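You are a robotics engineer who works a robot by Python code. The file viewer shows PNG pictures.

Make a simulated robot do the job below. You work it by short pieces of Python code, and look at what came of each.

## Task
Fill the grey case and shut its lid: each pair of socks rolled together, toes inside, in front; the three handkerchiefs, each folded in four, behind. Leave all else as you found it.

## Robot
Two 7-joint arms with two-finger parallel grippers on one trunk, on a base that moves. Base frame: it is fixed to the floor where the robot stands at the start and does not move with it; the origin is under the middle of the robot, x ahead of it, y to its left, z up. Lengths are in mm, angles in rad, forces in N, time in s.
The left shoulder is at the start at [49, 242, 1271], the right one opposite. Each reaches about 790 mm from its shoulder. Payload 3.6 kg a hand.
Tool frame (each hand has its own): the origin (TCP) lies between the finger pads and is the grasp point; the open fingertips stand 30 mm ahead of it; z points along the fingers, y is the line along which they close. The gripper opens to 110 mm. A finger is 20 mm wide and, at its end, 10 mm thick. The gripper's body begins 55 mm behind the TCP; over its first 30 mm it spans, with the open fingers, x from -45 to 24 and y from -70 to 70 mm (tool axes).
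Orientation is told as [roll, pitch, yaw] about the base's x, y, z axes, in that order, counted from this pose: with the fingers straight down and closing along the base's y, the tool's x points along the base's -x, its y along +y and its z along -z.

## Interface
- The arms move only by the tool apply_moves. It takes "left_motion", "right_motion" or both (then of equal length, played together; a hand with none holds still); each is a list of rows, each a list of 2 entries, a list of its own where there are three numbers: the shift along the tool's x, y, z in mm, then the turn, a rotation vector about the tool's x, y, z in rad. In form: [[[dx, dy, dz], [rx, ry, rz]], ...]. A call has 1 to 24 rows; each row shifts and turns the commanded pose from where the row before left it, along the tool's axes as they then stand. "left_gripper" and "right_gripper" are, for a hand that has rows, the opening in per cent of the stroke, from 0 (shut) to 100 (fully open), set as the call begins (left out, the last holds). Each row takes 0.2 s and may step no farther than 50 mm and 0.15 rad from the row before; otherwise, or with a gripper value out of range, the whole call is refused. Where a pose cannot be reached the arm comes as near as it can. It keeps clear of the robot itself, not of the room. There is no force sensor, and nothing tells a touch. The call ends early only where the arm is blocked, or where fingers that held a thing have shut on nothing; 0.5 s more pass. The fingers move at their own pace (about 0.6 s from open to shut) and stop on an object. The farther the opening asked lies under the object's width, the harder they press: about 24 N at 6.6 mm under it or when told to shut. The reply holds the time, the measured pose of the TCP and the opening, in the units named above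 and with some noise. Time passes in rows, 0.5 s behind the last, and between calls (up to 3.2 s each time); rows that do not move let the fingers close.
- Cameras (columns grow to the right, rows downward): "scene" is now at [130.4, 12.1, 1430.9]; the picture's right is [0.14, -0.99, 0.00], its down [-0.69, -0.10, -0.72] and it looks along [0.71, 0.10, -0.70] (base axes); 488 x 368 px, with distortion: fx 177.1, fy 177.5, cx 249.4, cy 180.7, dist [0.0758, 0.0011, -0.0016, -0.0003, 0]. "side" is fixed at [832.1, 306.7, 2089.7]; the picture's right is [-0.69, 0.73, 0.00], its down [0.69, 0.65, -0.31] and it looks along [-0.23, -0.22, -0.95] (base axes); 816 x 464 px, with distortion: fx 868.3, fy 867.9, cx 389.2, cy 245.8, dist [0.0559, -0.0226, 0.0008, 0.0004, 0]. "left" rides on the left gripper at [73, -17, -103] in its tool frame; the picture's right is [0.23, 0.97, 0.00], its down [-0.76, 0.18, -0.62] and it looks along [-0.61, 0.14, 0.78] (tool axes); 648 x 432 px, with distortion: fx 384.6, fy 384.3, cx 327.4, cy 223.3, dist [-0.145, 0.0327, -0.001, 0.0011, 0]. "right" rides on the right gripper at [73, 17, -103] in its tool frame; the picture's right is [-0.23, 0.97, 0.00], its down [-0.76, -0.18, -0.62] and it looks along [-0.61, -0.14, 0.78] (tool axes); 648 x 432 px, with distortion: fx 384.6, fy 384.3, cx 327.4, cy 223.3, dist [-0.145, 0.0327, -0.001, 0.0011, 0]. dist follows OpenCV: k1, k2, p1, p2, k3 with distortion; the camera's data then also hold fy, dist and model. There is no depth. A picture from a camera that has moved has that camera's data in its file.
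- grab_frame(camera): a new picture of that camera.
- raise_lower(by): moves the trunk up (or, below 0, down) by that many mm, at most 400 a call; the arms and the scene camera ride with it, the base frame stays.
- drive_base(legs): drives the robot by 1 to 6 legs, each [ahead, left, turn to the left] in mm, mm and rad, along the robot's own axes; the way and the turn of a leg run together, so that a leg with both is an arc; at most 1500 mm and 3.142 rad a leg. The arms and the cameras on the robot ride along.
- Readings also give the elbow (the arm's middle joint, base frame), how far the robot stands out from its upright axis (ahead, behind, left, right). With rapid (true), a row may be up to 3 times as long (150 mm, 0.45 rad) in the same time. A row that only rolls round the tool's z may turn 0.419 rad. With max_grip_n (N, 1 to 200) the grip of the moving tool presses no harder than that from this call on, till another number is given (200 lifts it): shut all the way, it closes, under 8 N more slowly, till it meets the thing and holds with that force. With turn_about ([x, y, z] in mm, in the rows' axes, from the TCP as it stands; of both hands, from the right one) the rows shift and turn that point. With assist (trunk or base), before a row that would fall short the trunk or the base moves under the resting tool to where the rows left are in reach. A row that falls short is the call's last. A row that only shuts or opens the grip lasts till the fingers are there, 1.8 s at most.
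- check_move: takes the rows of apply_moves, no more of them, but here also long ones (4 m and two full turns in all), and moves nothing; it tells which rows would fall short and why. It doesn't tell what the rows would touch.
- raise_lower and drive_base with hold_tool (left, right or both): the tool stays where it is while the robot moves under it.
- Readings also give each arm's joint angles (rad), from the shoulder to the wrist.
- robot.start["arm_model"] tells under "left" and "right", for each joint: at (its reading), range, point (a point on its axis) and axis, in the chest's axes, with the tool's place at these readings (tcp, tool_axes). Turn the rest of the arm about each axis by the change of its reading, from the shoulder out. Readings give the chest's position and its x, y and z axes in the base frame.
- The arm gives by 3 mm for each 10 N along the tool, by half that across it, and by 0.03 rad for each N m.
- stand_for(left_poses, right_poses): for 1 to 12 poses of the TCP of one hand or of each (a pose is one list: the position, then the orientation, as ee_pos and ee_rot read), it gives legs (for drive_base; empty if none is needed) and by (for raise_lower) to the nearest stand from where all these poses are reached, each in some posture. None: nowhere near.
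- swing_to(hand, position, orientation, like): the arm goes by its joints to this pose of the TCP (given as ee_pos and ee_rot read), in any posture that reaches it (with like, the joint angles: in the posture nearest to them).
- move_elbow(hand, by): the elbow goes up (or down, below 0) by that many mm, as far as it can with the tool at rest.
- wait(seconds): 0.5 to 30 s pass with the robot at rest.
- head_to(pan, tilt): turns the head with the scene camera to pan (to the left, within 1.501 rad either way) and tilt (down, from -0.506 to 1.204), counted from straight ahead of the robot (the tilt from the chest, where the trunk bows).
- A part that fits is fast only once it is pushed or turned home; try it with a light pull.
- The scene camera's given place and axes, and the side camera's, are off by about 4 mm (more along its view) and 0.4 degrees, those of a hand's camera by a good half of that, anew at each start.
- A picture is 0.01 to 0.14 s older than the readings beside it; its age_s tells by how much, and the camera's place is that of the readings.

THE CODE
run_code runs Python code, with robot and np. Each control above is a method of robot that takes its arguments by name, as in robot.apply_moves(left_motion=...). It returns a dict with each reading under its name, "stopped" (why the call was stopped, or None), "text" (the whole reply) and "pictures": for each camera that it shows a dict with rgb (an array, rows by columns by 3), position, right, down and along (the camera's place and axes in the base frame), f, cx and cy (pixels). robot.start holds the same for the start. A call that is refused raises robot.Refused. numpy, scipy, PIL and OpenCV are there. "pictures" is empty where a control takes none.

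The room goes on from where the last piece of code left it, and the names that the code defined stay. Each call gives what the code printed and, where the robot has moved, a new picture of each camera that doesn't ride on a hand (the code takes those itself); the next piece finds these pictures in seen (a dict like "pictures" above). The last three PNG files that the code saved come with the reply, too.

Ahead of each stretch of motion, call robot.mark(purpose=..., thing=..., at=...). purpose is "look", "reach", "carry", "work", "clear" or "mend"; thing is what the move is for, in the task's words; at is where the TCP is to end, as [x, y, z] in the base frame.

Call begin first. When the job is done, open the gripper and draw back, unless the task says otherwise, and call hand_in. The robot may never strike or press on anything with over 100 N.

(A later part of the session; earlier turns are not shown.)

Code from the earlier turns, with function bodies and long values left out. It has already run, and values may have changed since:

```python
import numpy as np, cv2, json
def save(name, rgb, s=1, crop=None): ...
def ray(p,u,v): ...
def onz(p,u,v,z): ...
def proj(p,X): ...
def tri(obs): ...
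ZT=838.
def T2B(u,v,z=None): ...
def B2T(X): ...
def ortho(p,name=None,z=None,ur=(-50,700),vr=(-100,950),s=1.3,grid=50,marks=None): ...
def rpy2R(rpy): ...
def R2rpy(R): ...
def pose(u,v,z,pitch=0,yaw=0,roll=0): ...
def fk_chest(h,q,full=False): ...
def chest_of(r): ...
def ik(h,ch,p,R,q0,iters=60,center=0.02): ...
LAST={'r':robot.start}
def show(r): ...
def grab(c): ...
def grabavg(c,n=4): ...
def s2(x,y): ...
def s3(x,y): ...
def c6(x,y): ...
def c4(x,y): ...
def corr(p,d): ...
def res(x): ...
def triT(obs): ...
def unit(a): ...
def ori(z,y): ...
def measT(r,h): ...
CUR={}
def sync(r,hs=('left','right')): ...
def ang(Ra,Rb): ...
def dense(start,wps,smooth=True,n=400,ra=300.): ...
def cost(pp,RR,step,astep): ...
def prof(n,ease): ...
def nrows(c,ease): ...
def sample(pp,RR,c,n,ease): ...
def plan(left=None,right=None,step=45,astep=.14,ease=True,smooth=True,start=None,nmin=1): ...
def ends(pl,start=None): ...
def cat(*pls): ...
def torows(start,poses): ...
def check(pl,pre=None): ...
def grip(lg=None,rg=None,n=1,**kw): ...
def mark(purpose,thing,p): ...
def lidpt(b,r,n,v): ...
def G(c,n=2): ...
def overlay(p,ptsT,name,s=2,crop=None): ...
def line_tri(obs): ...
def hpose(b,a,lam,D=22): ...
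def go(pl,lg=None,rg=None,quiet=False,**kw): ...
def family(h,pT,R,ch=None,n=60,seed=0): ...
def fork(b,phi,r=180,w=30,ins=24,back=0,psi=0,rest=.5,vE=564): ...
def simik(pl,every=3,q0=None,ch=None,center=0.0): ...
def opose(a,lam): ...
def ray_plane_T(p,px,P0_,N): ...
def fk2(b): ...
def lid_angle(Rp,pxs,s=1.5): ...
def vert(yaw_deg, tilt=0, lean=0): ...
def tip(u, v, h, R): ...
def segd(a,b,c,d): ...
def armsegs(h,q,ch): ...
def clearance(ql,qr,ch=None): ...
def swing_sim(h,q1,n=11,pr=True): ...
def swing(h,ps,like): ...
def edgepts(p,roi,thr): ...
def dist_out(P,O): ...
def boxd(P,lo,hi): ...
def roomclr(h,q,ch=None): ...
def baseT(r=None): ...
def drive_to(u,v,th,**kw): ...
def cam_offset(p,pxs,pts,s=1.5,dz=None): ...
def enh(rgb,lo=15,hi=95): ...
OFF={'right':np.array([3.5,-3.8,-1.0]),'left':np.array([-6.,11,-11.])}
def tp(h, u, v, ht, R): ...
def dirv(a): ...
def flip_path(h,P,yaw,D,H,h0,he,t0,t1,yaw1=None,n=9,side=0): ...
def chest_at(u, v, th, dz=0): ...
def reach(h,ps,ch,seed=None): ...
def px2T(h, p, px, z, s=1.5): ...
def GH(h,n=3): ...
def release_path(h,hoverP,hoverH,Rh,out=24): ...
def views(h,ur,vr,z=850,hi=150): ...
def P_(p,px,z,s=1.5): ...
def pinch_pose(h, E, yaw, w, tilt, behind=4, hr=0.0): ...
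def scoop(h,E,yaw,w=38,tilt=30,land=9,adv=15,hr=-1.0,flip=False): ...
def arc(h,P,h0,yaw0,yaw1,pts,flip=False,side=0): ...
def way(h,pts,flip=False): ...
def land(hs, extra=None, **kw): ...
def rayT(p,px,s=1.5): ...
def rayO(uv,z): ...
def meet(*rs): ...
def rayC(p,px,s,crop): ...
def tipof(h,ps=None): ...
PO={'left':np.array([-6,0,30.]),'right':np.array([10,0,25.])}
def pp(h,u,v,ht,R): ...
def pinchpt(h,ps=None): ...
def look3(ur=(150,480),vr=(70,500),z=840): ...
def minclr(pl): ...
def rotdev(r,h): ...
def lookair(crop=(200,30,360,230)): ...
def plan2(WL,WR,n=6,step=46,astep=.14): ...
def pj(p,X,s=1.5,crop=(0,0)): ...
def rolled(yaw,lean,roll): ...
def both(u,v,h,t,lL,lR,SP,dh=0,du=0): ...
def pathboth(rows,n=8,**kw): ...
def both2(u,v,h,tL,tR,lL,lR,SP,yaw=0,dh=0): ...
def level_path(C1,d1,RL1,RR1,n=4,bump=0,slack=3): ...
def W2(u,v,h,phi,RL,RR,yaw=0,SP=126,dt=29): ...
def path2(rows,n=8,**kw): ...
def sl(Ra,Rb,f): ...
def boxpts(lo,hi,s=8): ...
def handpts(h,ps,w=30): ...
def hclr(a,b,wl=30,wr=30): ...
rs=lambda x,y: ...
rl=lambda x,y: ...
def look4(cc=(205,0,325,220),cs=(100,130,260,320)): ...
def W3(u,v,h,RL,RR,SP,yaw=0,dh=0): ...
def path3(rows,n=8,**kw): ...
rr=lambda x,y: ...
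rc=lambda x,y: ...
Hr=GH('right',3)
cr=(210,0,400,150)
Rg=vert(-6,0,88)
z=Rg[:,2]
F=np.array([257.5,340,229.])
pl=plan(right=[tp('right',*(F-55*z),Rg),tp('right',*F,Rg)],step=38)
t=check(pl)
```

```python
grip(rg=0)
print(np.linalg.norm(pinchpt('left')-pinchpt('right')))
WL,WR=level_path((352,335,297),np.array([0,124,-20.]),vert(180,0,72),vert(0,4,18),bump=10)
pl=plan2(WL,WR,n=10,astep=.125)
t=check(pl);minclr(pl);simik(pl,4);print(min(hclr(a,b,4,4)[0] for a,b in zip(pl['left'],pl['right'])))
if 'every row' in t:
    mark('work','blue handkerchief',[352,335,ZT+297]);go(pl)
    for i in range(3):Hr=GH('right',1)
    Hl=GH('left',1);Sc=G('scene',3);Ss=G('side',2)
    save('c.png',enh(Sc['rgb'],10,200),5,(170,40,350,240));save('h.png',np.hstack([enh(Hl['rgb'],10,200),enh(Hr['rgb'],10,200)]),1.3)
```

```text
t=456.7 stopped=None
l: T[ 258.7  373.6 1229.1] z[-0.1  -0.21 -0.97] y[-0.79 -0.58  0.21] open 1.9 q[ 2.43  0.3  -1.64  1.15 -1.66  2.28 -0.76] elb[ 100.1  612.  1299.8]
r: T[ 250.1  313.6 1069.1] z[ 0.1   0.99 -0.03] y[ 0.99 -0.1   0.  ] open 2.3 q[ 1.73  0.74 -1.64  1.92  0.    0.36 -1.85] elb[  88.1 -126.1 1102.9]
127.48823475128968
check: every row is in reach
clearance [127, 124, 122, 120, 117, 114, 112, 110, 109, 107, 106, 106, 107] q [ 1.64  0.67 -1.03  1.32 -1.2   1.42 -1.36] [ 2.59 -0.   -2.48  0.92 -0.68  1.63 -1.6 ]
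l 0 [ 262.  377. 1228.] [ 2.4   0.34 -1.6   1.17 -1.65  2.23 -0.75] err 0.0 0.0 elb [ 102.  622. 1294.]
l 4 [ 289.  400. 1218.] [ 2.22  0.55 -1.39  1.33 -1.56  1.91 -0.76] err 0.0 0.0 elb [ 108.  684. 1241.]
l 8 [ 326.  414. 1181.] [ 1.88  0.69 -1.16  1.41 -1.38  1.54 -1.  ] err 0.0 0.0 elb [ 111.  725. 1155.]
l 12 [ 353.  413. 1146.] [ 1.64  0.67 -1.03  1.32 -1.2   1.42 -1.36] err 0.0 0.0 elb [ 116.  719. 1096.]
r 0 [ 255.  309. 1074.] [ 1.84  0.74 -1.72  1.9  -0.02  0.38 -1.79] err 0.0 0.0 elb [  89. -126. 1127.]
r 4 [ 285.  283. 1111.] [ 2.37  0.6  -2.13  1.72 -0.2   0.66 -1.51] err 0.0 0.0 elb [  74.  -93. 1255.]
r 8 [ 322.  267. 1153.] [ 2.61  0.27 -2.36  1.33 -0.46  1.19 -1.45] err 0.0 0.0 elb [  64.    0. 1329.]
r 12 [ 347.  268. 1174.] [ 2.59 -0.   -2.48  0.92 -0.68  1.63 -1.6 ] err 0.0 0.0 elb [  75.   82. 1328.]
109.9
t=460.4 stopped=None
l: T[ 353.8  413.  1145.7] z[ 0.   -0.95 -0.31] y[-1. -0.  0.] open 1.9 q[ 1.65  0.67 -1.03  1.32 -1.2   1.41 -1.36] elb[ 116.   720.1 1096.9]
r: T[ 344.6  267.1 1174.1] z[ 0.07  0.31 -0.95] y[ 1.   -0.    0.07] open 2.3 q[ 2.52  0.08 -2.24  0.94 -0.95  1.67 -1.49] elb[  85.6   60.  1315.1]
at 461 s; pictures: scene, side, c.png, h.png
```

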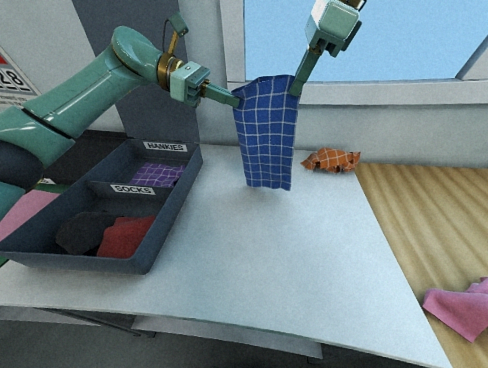

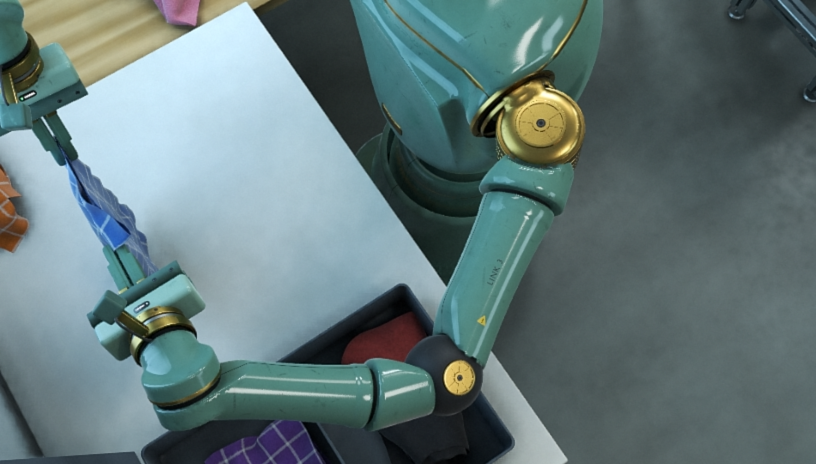

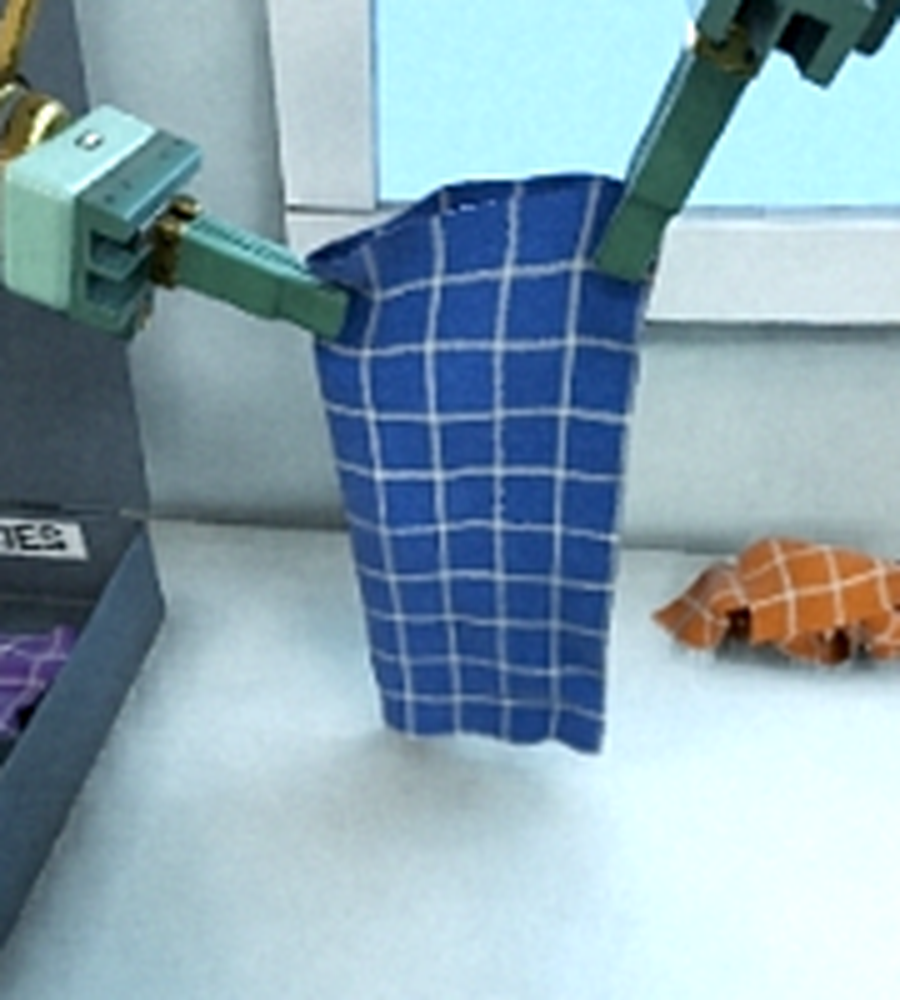

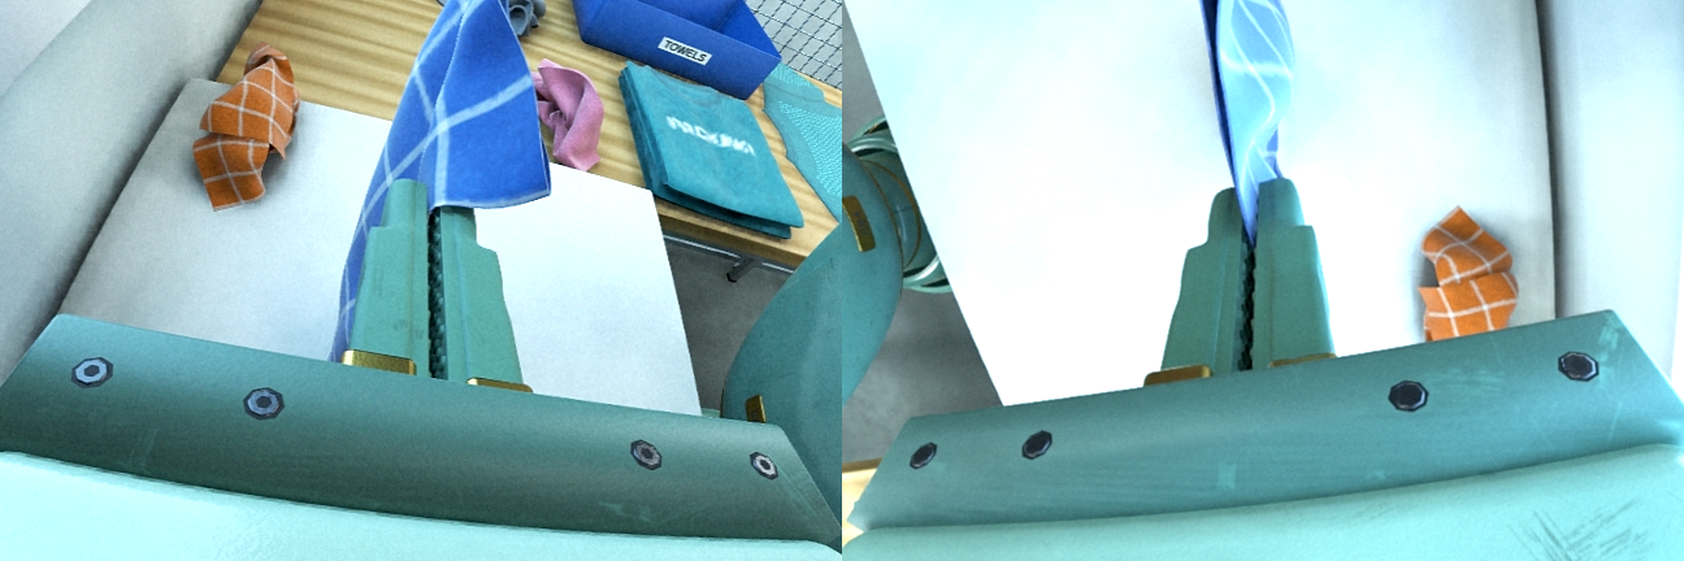

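```python
print(pinchpt('left'),pinchpt('right'),OFF,PO)
show(LAST['r'])
Ss,Sc,Hl,Hr=look3()
def rowsA(du=17):
    R=[]
    for i,(u,h,phi) in enumerate([(290,243,-3),(245,194,-6),(200,148,-8),(155,106,-10)]):
        f=(i+1)/4
        R.append((u+du,335,h+5*(1-f)+2,phi,vert(180,-9*f,72+(55-72)*f),vert(0,4+6*f,18+(16-18)*f),0,124,20))
    return R
pl=path2(rowsA(),n=8)
print(len(pl['left']));check(pl);simik(pl,2)
for i in range(0,len(pl['left']),2):print(hclr(pl['left'][i],pl['right'][i],4,4),handpts('left',pl['left'][i],4)[:,2].min()-ZT)
```

```text
[352. 397. 287.] [352. 273. 307.] {'right': array([ 3.5, -3.8, -1. ]), 'left': array([ -1. ,  13. , -11.5])} {'left': array([ 0.,  0., 30.]), 'right': array([ 0.,  0., 30.])}
t=460.4 stopped=None
l: T[ 353.8  413.  1145.7] z[ 0.   -0.95 -0.31] y[-1. -0.  0.] open 1.9 q[ 1.65  0.67 -1.03  1.32 -1.2   1.41 -1.36] elb[ 116.   720.1 1096.9]
r: T[ 344.6  267.1 1174.1] z[ 0.07  0.31 -0.95] y[ 1.   -0.    0.07] open 2.3 q[ 2.52  0.08 -2.24  0.94 -0.95  1.67 -1.49] elb[  85.6   60.  1315.1]
8
check: every row is in reach
l 0 [ 338.  412. 1131.] [ 1.61  0.72 -1.03  1.42 -1.21  1.36 -1.33] err 0.0 0.0 elb [ 107.  732. 1089.]
l 2 [ 292.  411. 1082.] [ 1.5   0.85 -1.05  1.71 -1.25  1.21 -1.23] err 0.0 0.0 elb [  77.  764. 1070.]
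l 4 [ 234.  410. 1022.] [ 1.4   0.99 -1.1   2.   -1.37  1.04 -1.1 ] err 0.0 0.0 elb [  42.  793. 1058.]
l 6 [187. 409. 978.] [ 1.34  1.08 -1.18  2.21 -1.53  0.91 -0.95] err 0.0 0.0 elb [  17.  810. 1054.]
l 7 [172. 409. 965.] [ 1.32  1.1  -1.21  2.27 -1.61  0.87 -0.89] err 0.0 0.0 elb [  10.  814. 1053.]
r 0 [ 331.  268. 1159.] [ 2.55  0.13 -2.23  1.1  -0.93  1.55 -1.4 ] err 0.0 0.0 elb [  80.   45. 1321.]
r 2 [ 283.  268. 1108.] [ 2.61  0.25 -2.23  1.51 -0.93  1.23 -1.12] err 0.0 0.0 elb [  63.    8. 1333.]
r 4 [ 225.  268. 1045.] [ 2.67  0.29 -2.29  1.88 -0.98  0.89 -0.8 ] err 0.0 0.0 elb [  49.   -5. 1342.]
r 6 [177. 268. 999.] [ 2.72  0.23 -2.37  2.12 -1.05  0.61 -0.51] err 0.0 0.0 elb [  40.   12. 1355.]
r 7 [162. 269. 985.] [ 2.75  0.19 -2.4   2.19 -1.08  0.51 -0.39] err 0.0 0.0 elb [  36.   25. 1361.]
(np.float64(111.9), array([325., 394., 281.])) 256.3316612509677
(np.float64(111.2), array([279., 393., 229.])) 209.74866205541707
(np.float64(110.4), array([222., 392., 166.])) 148.2286019991925
(np.float64(104.5), array([164., 440., 259.])) 102.02581402864337
at 461 s; pictures: scene, side, o.png, c.png, h.png
```

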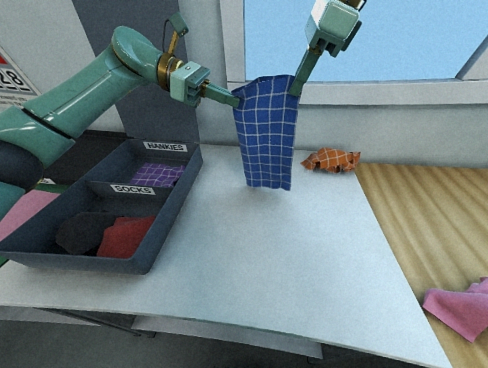

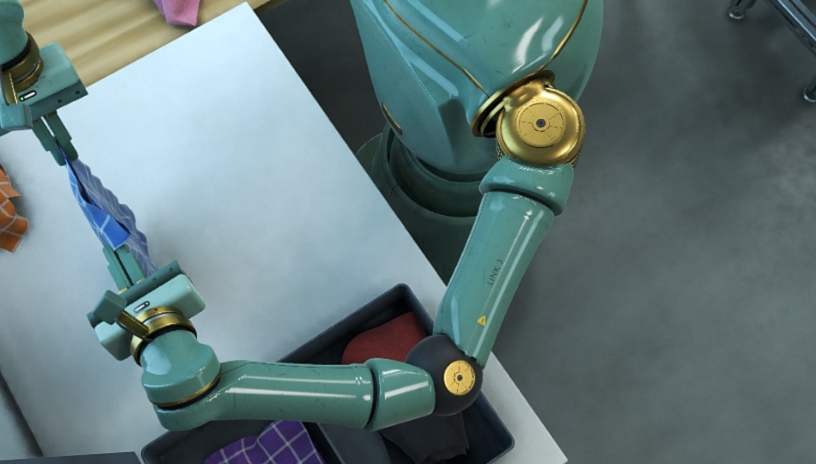

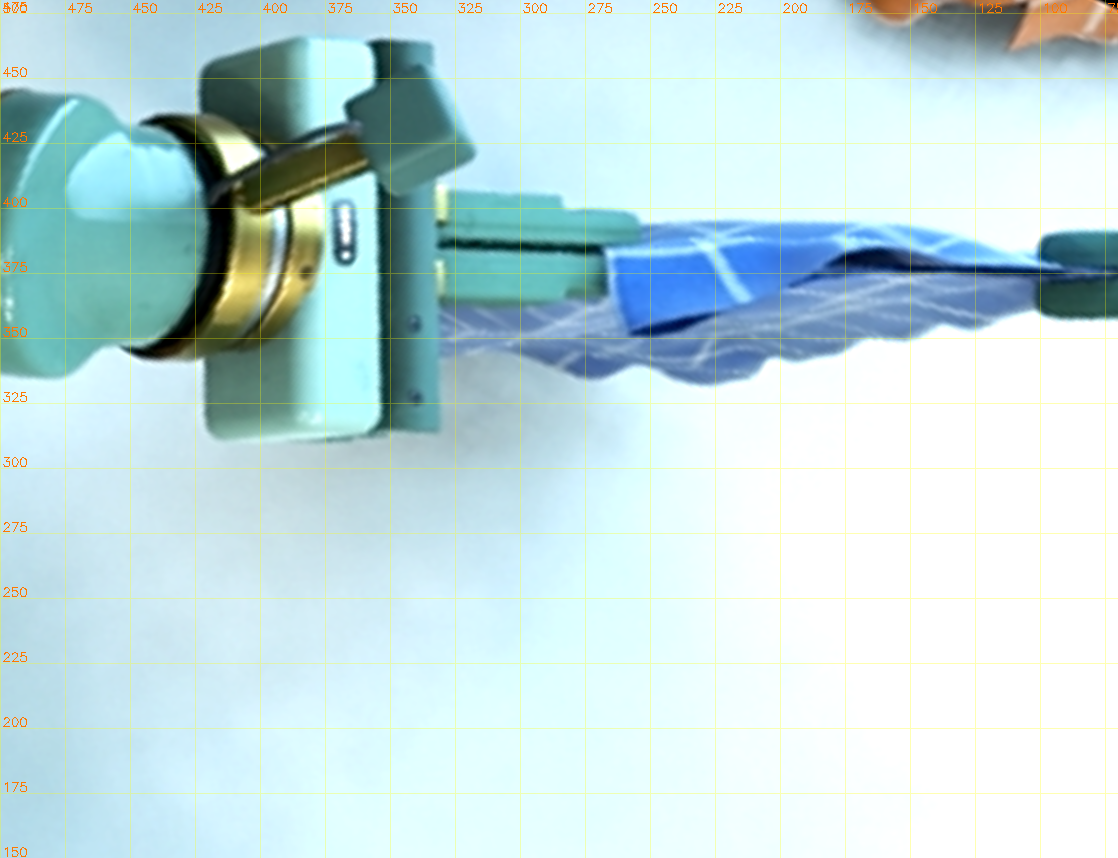

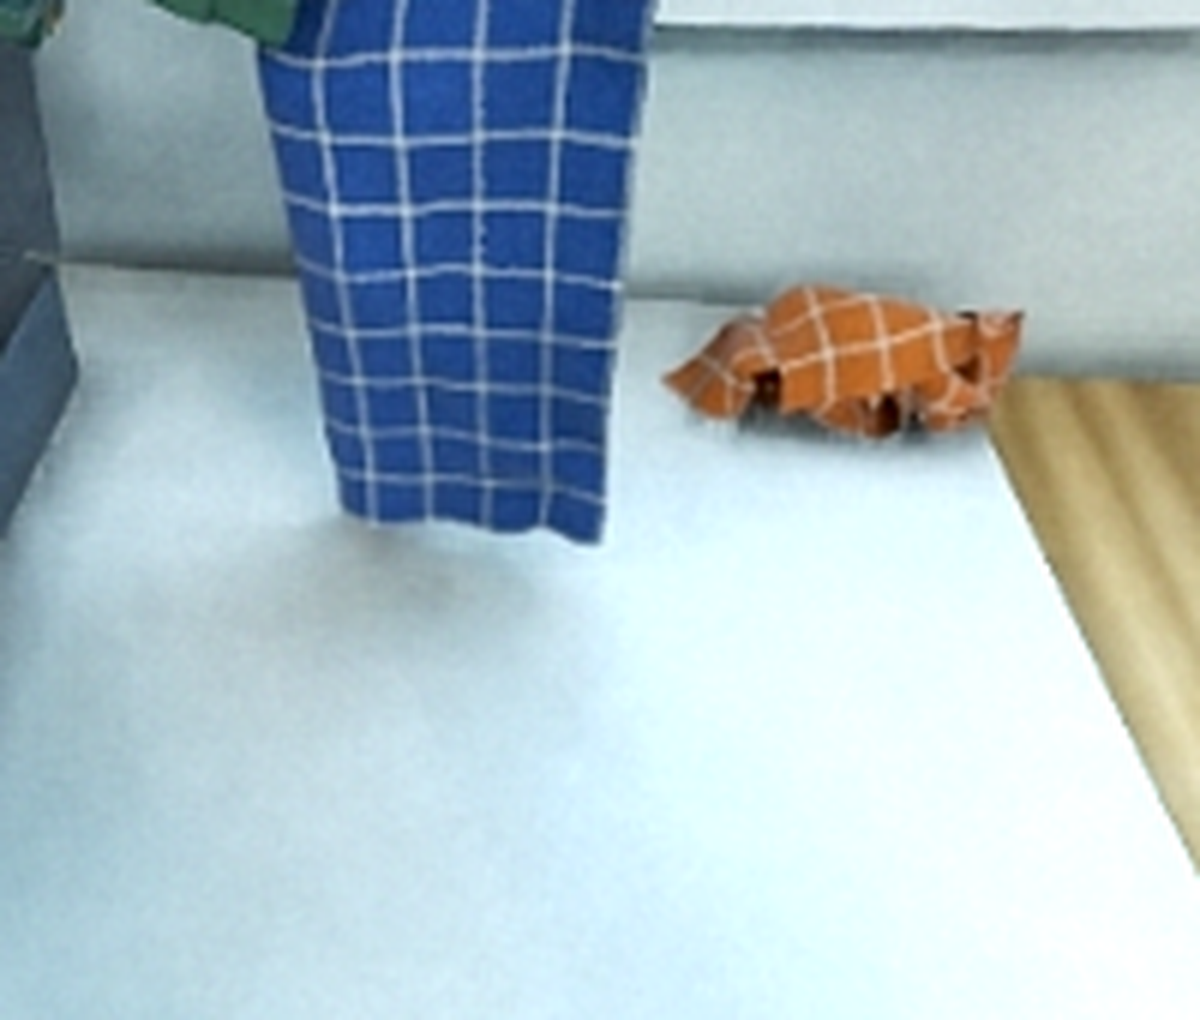

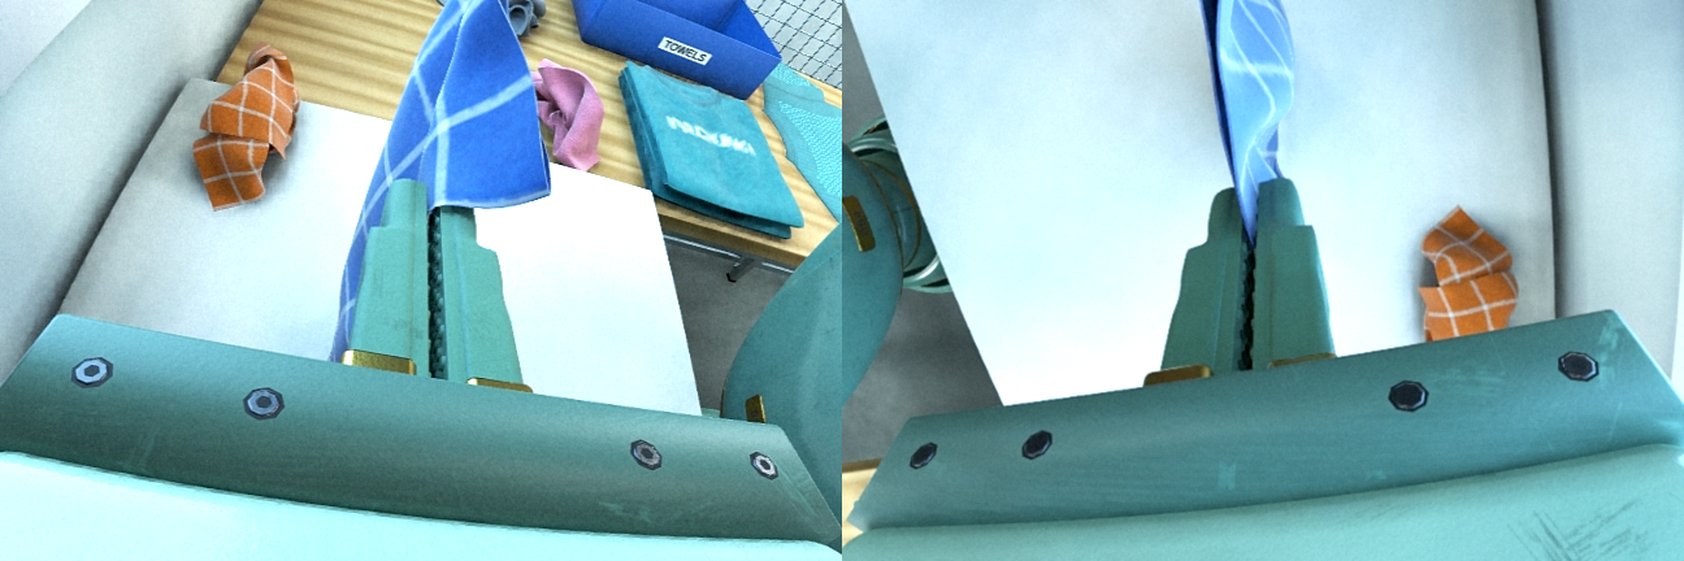

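```python
mark('work','blue handkerchief: lay the lower half for the second fold',[172,335,ZT+108])
r=go(pl)
Ss,Sc,Hl,Hr=look3()
```

```text
t=463.6 stopped=None
l: T[172.7 409.2 965. ] z[ 0.09 -0.82 -0.57] y[-0.99  0.   -0.16] open 1.9 q[ 1.31  1.1  -1.2   2.27 -1.61  0.88 -0.9 ] elb[   9.5  814.4 1052. ]
r: T[160.3 268.7 985. ] z[ 0.17  0.28 -0.94] y[ 0.98 -0.    0.17] open 2.3 q[ 2.58  0.35 -2.22  2.2  -1.45  0.75 -0.23] elb[  64.3  -20.7 1321. ]
at 464 s; pictures: scene, side, o.png, c.png, h.png
```

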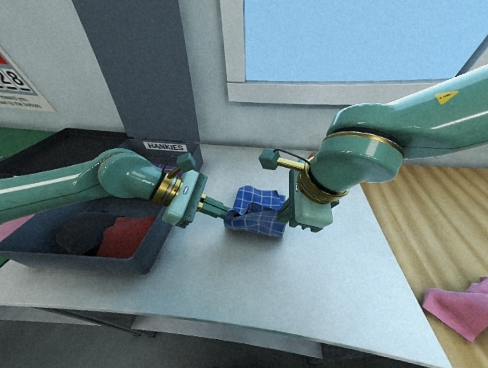

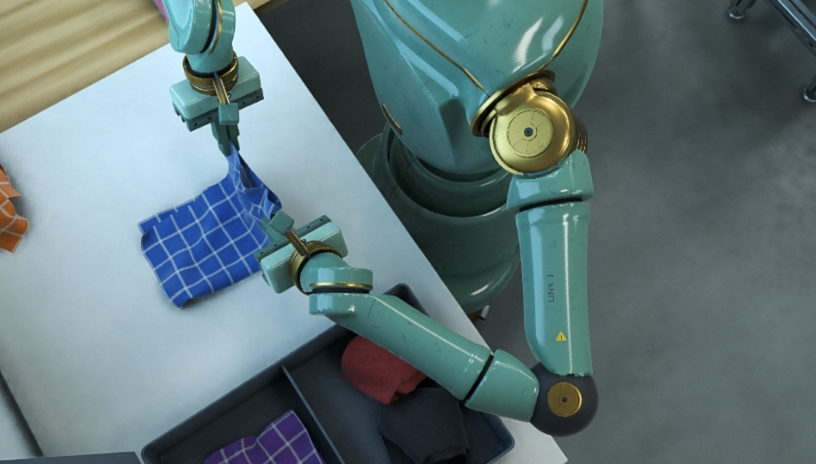

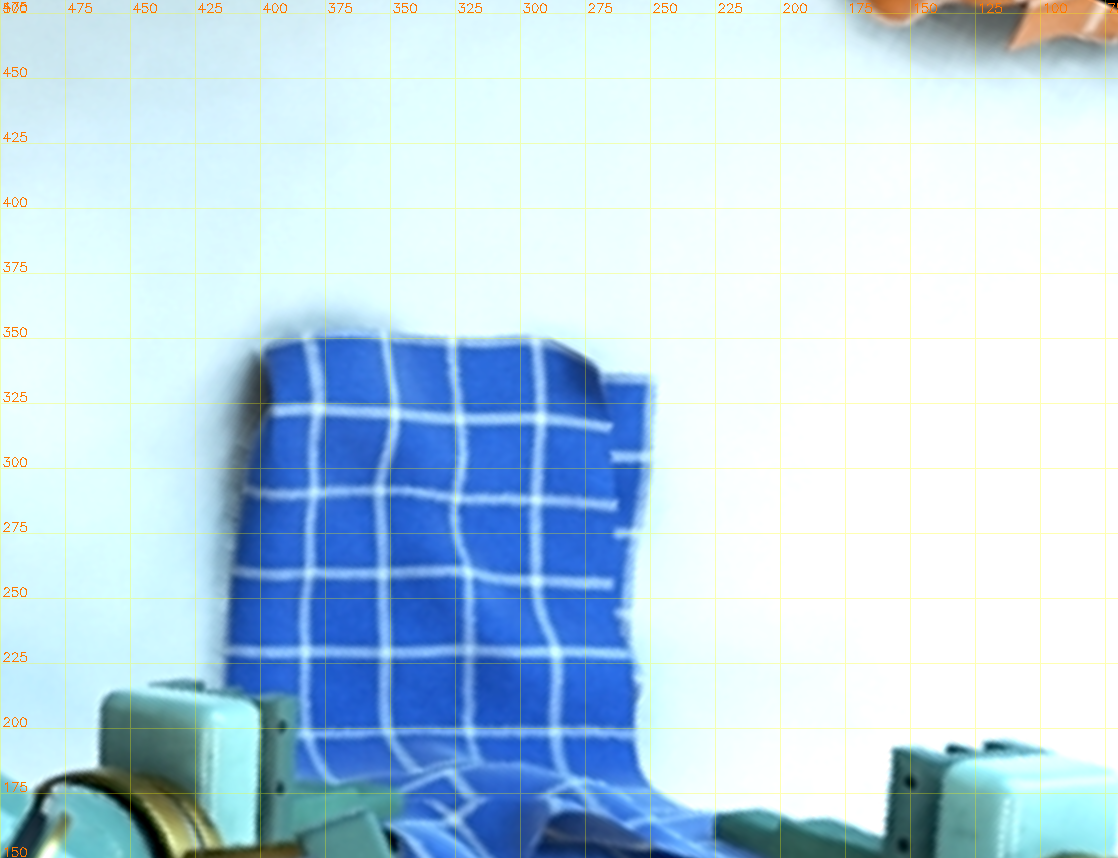

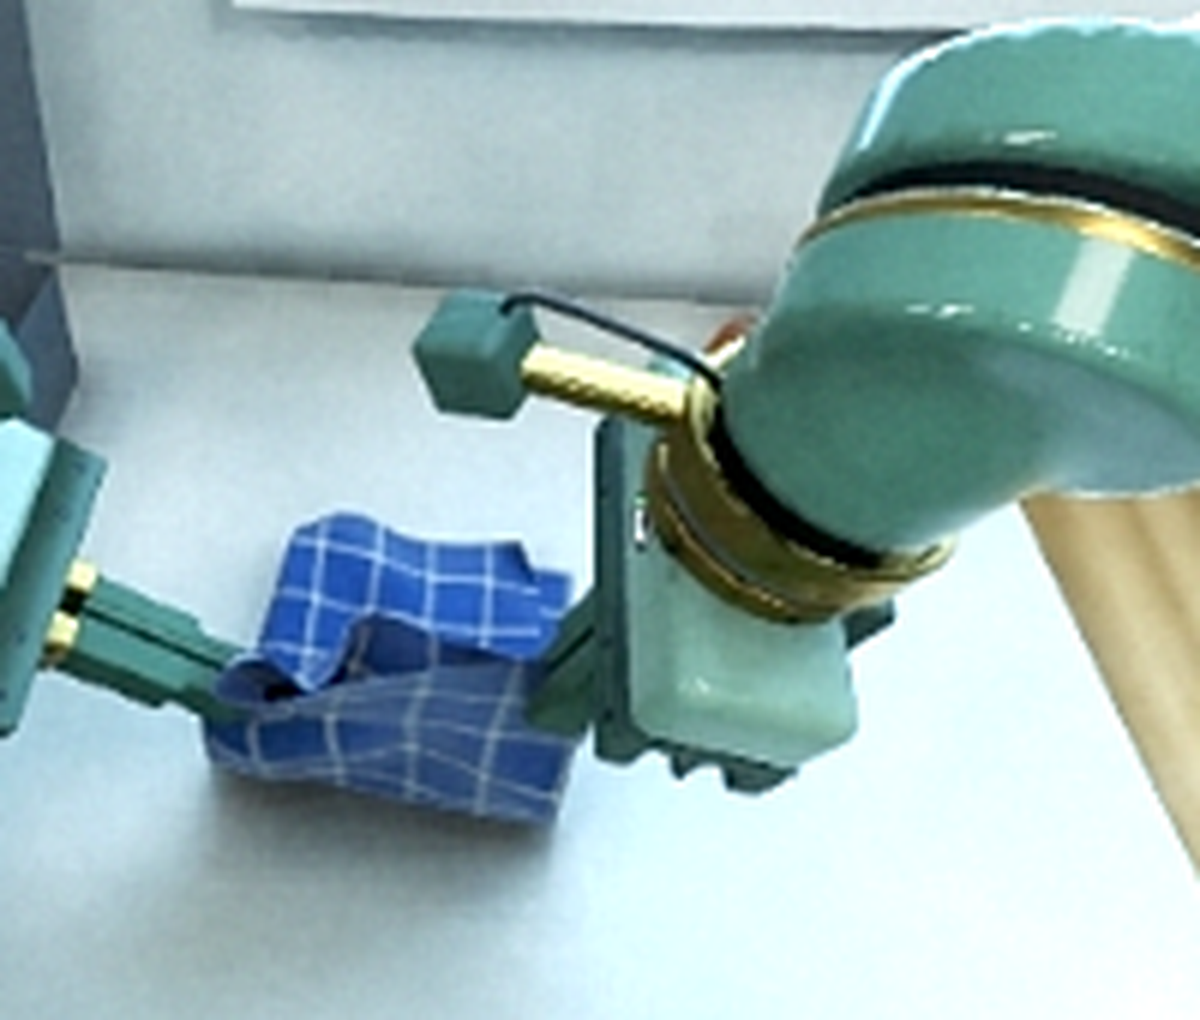

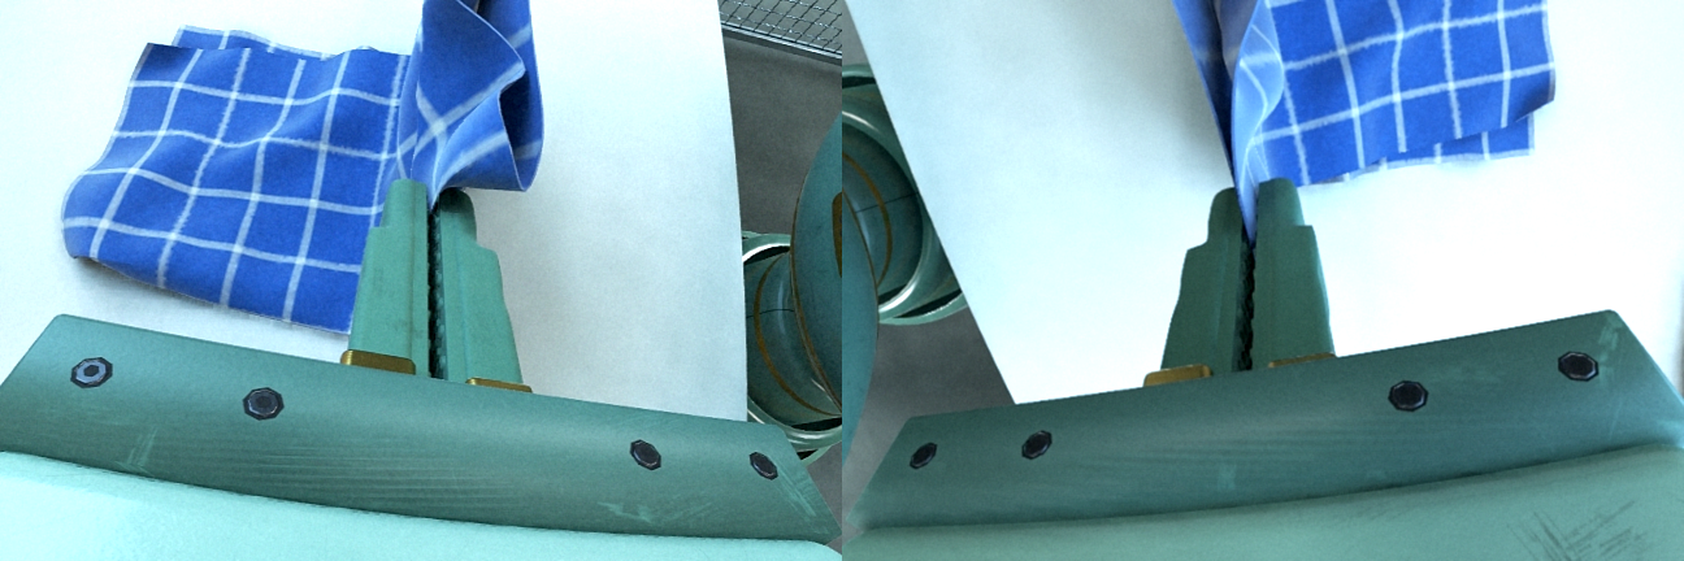

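```python
RL0=CUR['left'][1];RL1=vert(268,36,0)
rows=[(208,335,101,12,sl(RL0,RL1,.2),vert(0,2,15),0,124,20),
      (248,335,82,38,sl(RL0,RL1,.47),vert(0,-6,14),0,124,20),
      (287,335,52,63,sl(RL0,RL1,.76),vert(0,-13,13),0,124,20),
      (316,335,23,100,RL1,vert(0,-18,12),0,124,20)]
pl=path2(rows,n=8)
print(len(pl['left']));check(pl);simik(pl,2)
for i in range(len(pl['left'])):print(i,pinchpt('left',pl['left'][i]).round(),pinchpt('right',pl['right'][i]).round(),hclr(pl['left'][i],pl['right'][i],4,4),round(handpts('left',pl['left'][i],4)[:,2].min()-ZT))
```

```text
18
check: every row is in reach
l 0 [176. 408. 964.] [ 1.31  1.09 -1.2   2.26 -1.63  0.89 -0.85] err 0.0 0.0 elb [  12.  812. 1052.]
l 2 [186. 408. 963.] [ 1.34  1.07 -1.21  2.23 -1.66  0.92 -0.73] err 0.0 0.0 elb [  19.  808. 1052.]
l 4 [201. 407. 960.] [ 1.36  1.03 -1.22  2.18 -1.69  0.96 -0.58] err 0.0 0.0 elb [  29.  802. 1053.]
l 6 [218. 406. 955.] [ 1.4   0.98 -1.24  2.12 -1.73  1.02 -0.37] err 0.0 0.0 elb [  42.  792. 1053.]
l 8 [239. 405. 945.] [ 1.42  0.92 -1.26  2.02 -1.76  1.1  -0.16] err 0.0 0.0 elb [  58.  778. 1053.]
l 10 [261. 404. 931.] [ 1.45  0.85 -1.29  1.9  -1.78  1.18  0.04] err 0.0 0.0 elb [  74.  762. 1051.]
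l 12 [280. 403. 918.] [ 1.46  0.78 -1.31  1.78 -1.78  1.25  0.19] err 0.0 0.0 elb [  88.  746. 1050.]
l 14 [294. 402. 908.] [ 1.47  0.73 -1.33  1.68 -1.76  1.3   0.29] err 0.0 0.0 elb [  98.  733. 1049.]
l 16 [304. 402. 901.] [ 1.48  0.69 -1.34  1.6  -1.75  1.34  0.36] err 0.0 0.0 elb [ 105.  722. 1048.]
l 17 [308. 402. 899.] [ 1.48  0.67 -1.34  1.57 -1.75  1.36  0.38] err 0.0 0.0 elb [ 107.  718. 1048.]
r 0 [167. 269. 985.] [ 2.55  0.35 -2.21  2.16 -1.41  0.78 -0.3 ] err 0.0 0.0 elb [  69.  -21. 1316.]
r 2 [182. 269. 983.] [ 2.5   0.35 -2.2   2.07 -1.34  0.85 -0.44] err 0.0 0.0 elb [  78.  -22. 1304.]
r 4 [202. 269. 980.] [ 2.44  0.34 -2.18  1.95 -1.27  0.94 -0.59] err 0.0 0.0 elb [  90.  -20. 1289.]
r 6 [226. 269. 972.] [ 2.36  0.32 -2.17  1.8  -1.2   1.05 -0.76] err 0.0 0.0 elb [ 104.  -12. 1270.]
r 8 [254. 270. 958.] [ 2.27  0.27 -2.17  1.61 -1.15  1.17 -0.93] err 0.0 0.0 elb [ 120.    2. 1247.]
r 10 [281. 270. 940.] [ 2.17  0.21 -2.18  1.4  -1.11  1.29 -1.09] err 0.0 0.0 elb [ 134.   20. 1222.]
r 12 [302. 270. 921.] [ 2.09  0.14 -2.19  1.2  -1.1   1.41 -1.24] err 0.0 0.0 elb [ 145.   42. 1196.]
r 14 [317. 270. 905.] [ 2.02  0.08 -2.21  1.03 -1.09  1.5  -1.35] err 0.0 0.0 elb [ 150.   61. 1175.]
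r 16 [328. 270. 893.] [ 1.96  0.02 -2.23  0.89 -1.1   1.59 -1.44] err 0.0 0.0 elb [ 153.   78. 1156.]
r 17 [331. 271. 888.] [ 1.94 -0.   -2.24  0.83 -1.1   1.62 -1.48] err 0.0 0.0 elb [ 154.   85. 1149.]
0 [178. 397.  98.] [175. 273. 117.] (np.float64(98.6), array([155., 435., 246.])) 88
1 [183. 397.  97.] [181. 273. 117.] (np.float64(96.6), array([164., 433., 246.])) 88
2 [189. 397.  96.] [188. 273. 116.] (np.float64(94.4), array([176., 432., 246.])) 87
3 [195. 397.  94.] [197. 273. 114.] (np.float64(92.1), array([189., 430., 245.])) 86
4 [203. 397.  92.] [206. 273. 112.] (np.float64(89.9), array([204., 428., 244.])) 83
5 [212. 397.  89.] [217. 273. 108.] (np.float64(87.8), array([222., 427., 241.])) 80
6 [221. 397.  85.] [229. 273. 104.] (np.float64(86.3), array([243., 426., 236.])) 75
7 [231. 397.  80.] [241. 273.  97.] (np.float64(85.7), array([265., 426., 228.])) 70
8 [242. 397.  74.] [254. 273.  90.] (np.float64(86.1), array([287., 427., 219.])) 64
9 [253. 397.  67.] [267. 273.  81.] (np.float64(88.0), array([310., 430., 207.])) 56
10 [263. 397.  59.] [279. 273.  72.] (np.float64(90.8), array([331., 433., 193.])) 49
11 [273. 397.  52.] [290. 273.  62.] (np.float64(87.2), array([254., 395., 163.])) 42
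12 [281. 397.  45.] [299. 273.  53.] (np.float64(79.8), array([272., 392., 158.])) 36
13 [288. 397.  40.] [307. 273.  45.] (np.float64(73.6), array([288., 391., 152.])) 31
14 [294. 397.  35.] [313. 273.  38.] (np.float64(68.3), array([301., 390., 147.])) 26
15 [299. 397.  31.] [318. 273.  31.] (np.float64(64.0), array([313., 390., 142.])) 23
16 [303. 397.  27.] [322. 273.  26.] (np.float64(60.7), array([322., 389., 138.])) 20
17 [306. 397.  25.] [326. 273.  21.] (np.float64(58.3), array([330., 389., 135.])) 18
at 464 s; pictures: scene, side
```

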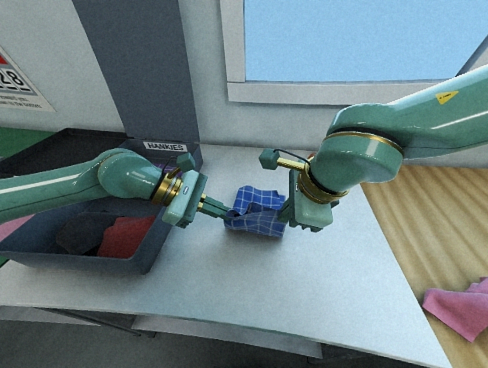

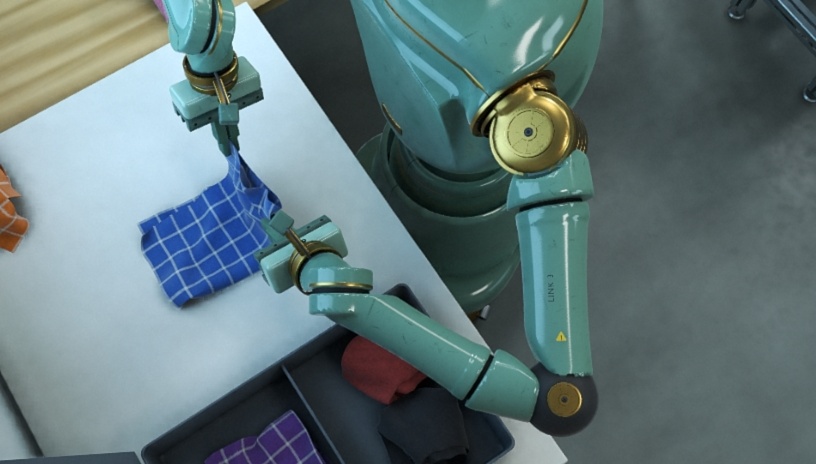

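```python
mark('work','blue handkerchief: fold in four',[316,335,ZT+23])
r=go({h:pl[h][:16] for h in pl})
Ss,Sc,Hl,Hr=look3()
```

```text
t=467.5 stopped=None
l: T[299.9 403.  904.4] z[ 0.01 -0.6  -0.8 ] y[-0.14 -0.79  0.59] open 1.9 q[ 1.46  0.71 -1.31  1.65 -1.78  1.33  0.32] elb[ 100.5  728.6 1045.1]
r: T[321.7 270.7 898.3] z[-0.27  0.22 -0.94] y[ 0.96 -0.   -0.28] open 2.3 q[ 1.99  0.07 -2.19  0.98 -1.12  1.53 -1.37] elb[ 152.5   65.  1165.1]
at 468 s; pictures: scene, side, o.png, c.png, h.png
```

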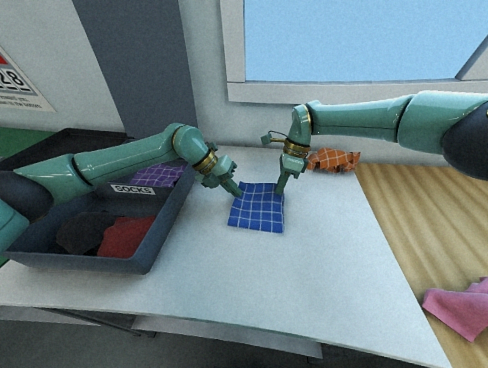

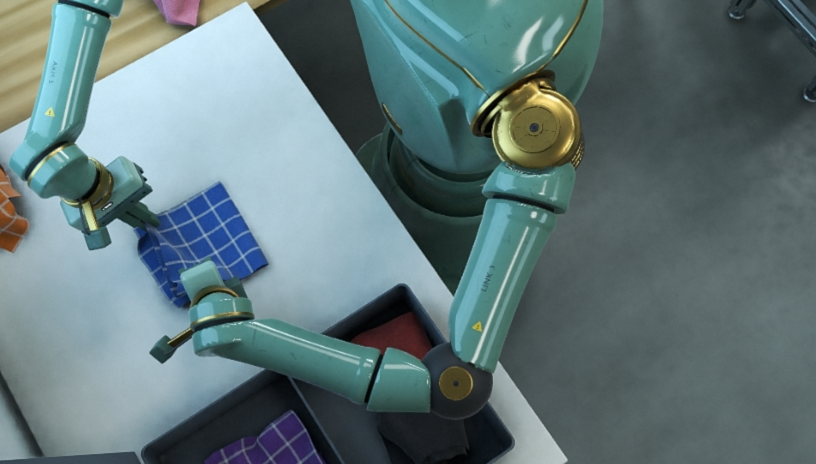

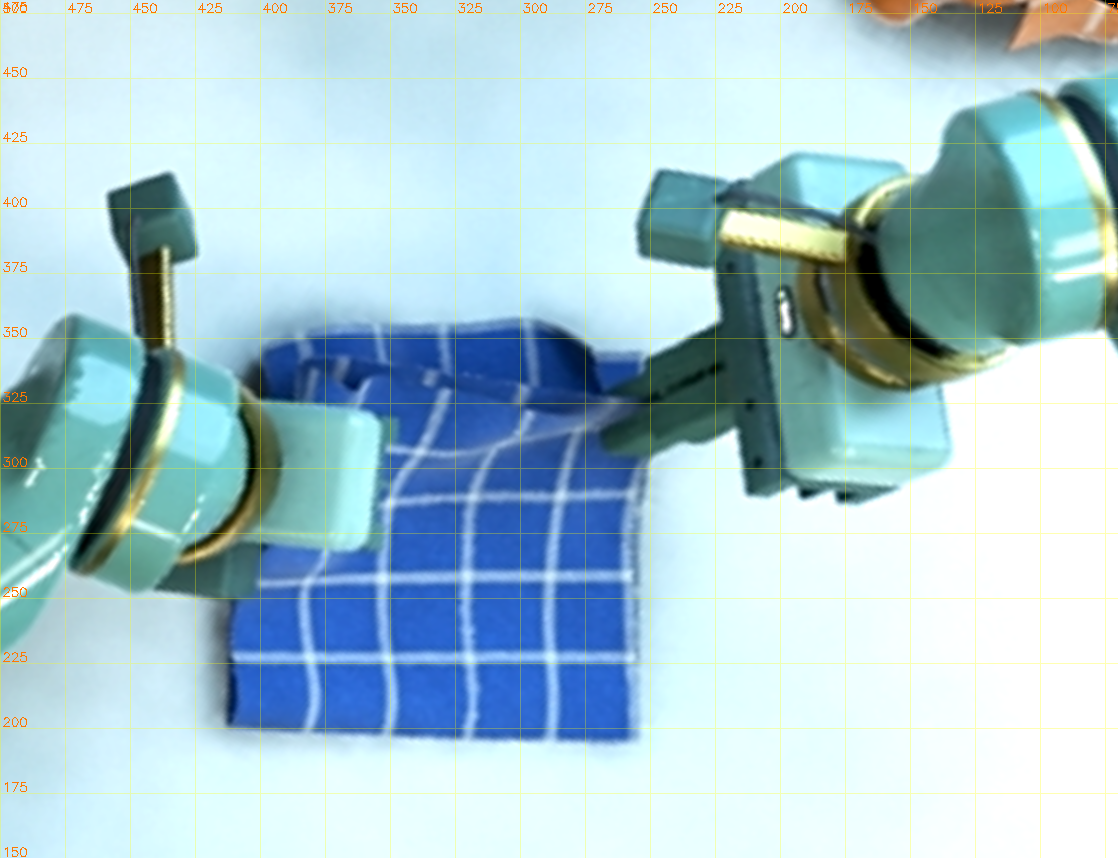

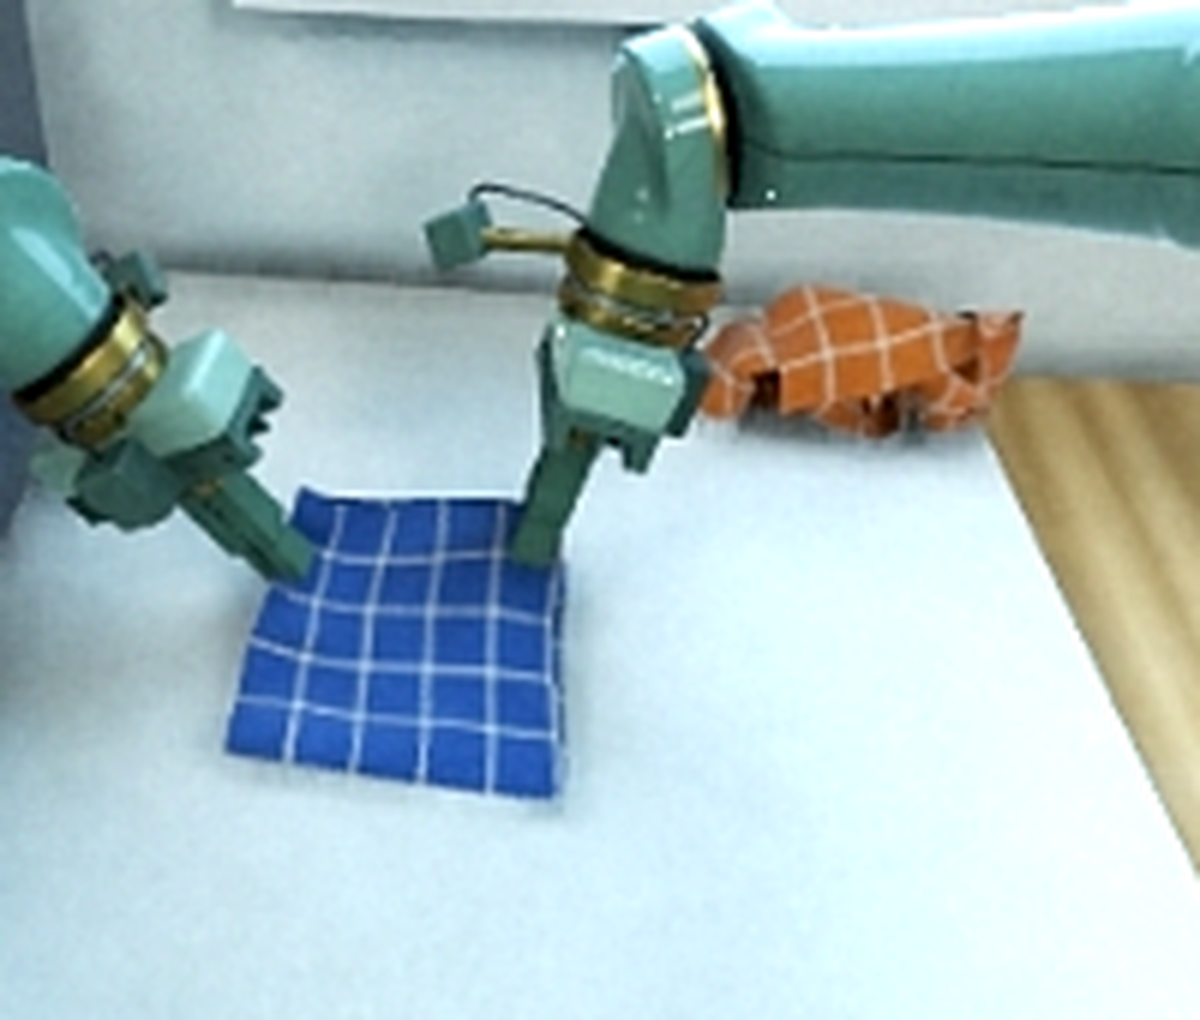

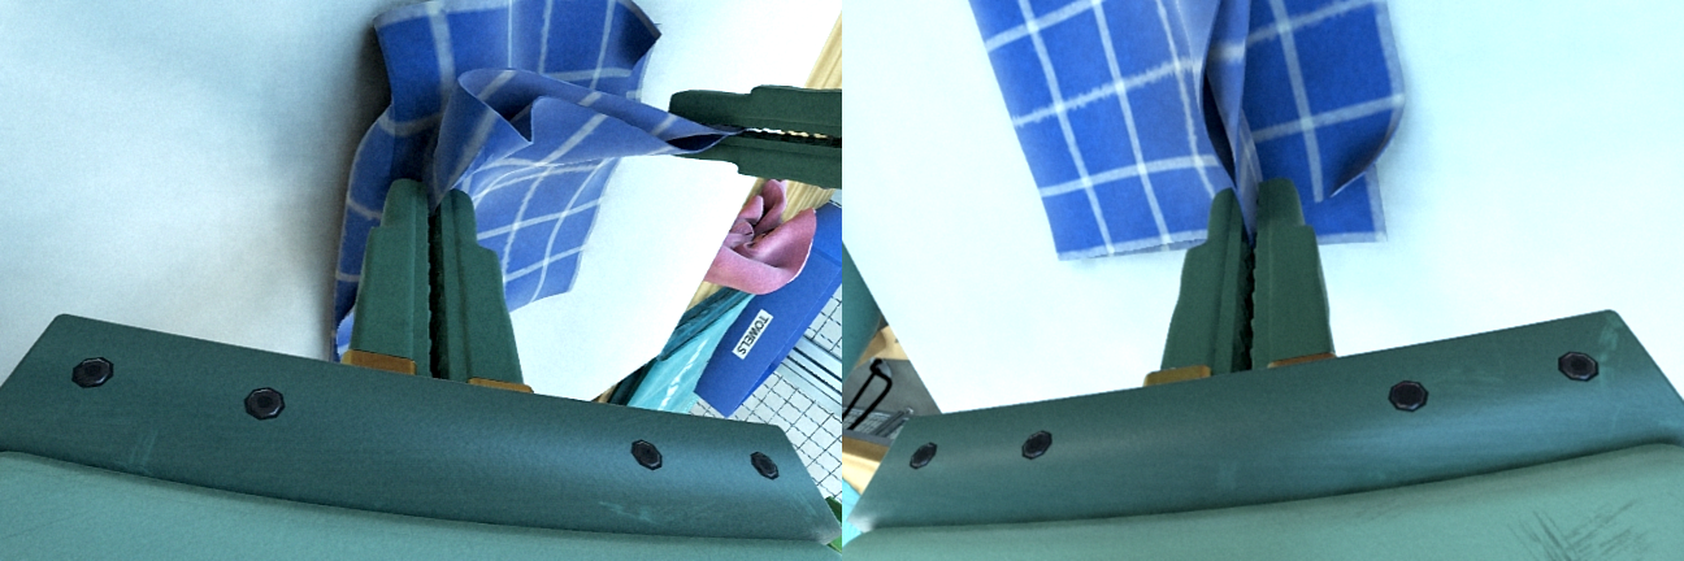

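```python
RLe=vert(268,36,0);RRe=vert(0,-18,12)
pl=plan2([pp('left',304,397,23,RLe)],[pp('right',325,273,20,RRe)],n=2)
r=go(pl,quiet=True)
mark('clear','blue handkerchief',[330,335,ZT+90])
grip(20,20,quiet=True)
def along(h,d):
    p,R=CUR[h];return (p-d*R[:,2],R)
a=along('left',45);b=along('right',48)
pl=plan(left=[a,tp('left',296,445,92,vert(255,30,6))],right=[b,tp('right',322,258,100,vert(0,-10,8))],step=35)
check(pl)
r=go(pl)
Ss,Sc,Hl,Hr=look3()
```

```text
check: every row is in reach
t=471.0 stopped=None
l: T[298.2 446.9 966.4] z[-0.03 -0.51 -0.86] y[-0.22 -0.84  0.5 ] open 19.9 q[ 1.64  0.78 -1.34  1.65 -1.76  1.58  0.16] elb[  97.7  744.5 1092. ]
r: T[321.7 257.7 968. ] z[-0.17  0.14 -0.97] y[ 0.98 -0.   -0.17] open 20.3 q[ 2.16  0.12 -2.15  1.13 -1.22  1.57 -1.28] elb[ 137.9   48.  1218.1]
at 471 s; pictures: scene, side, o.png, c.png, h.png
```

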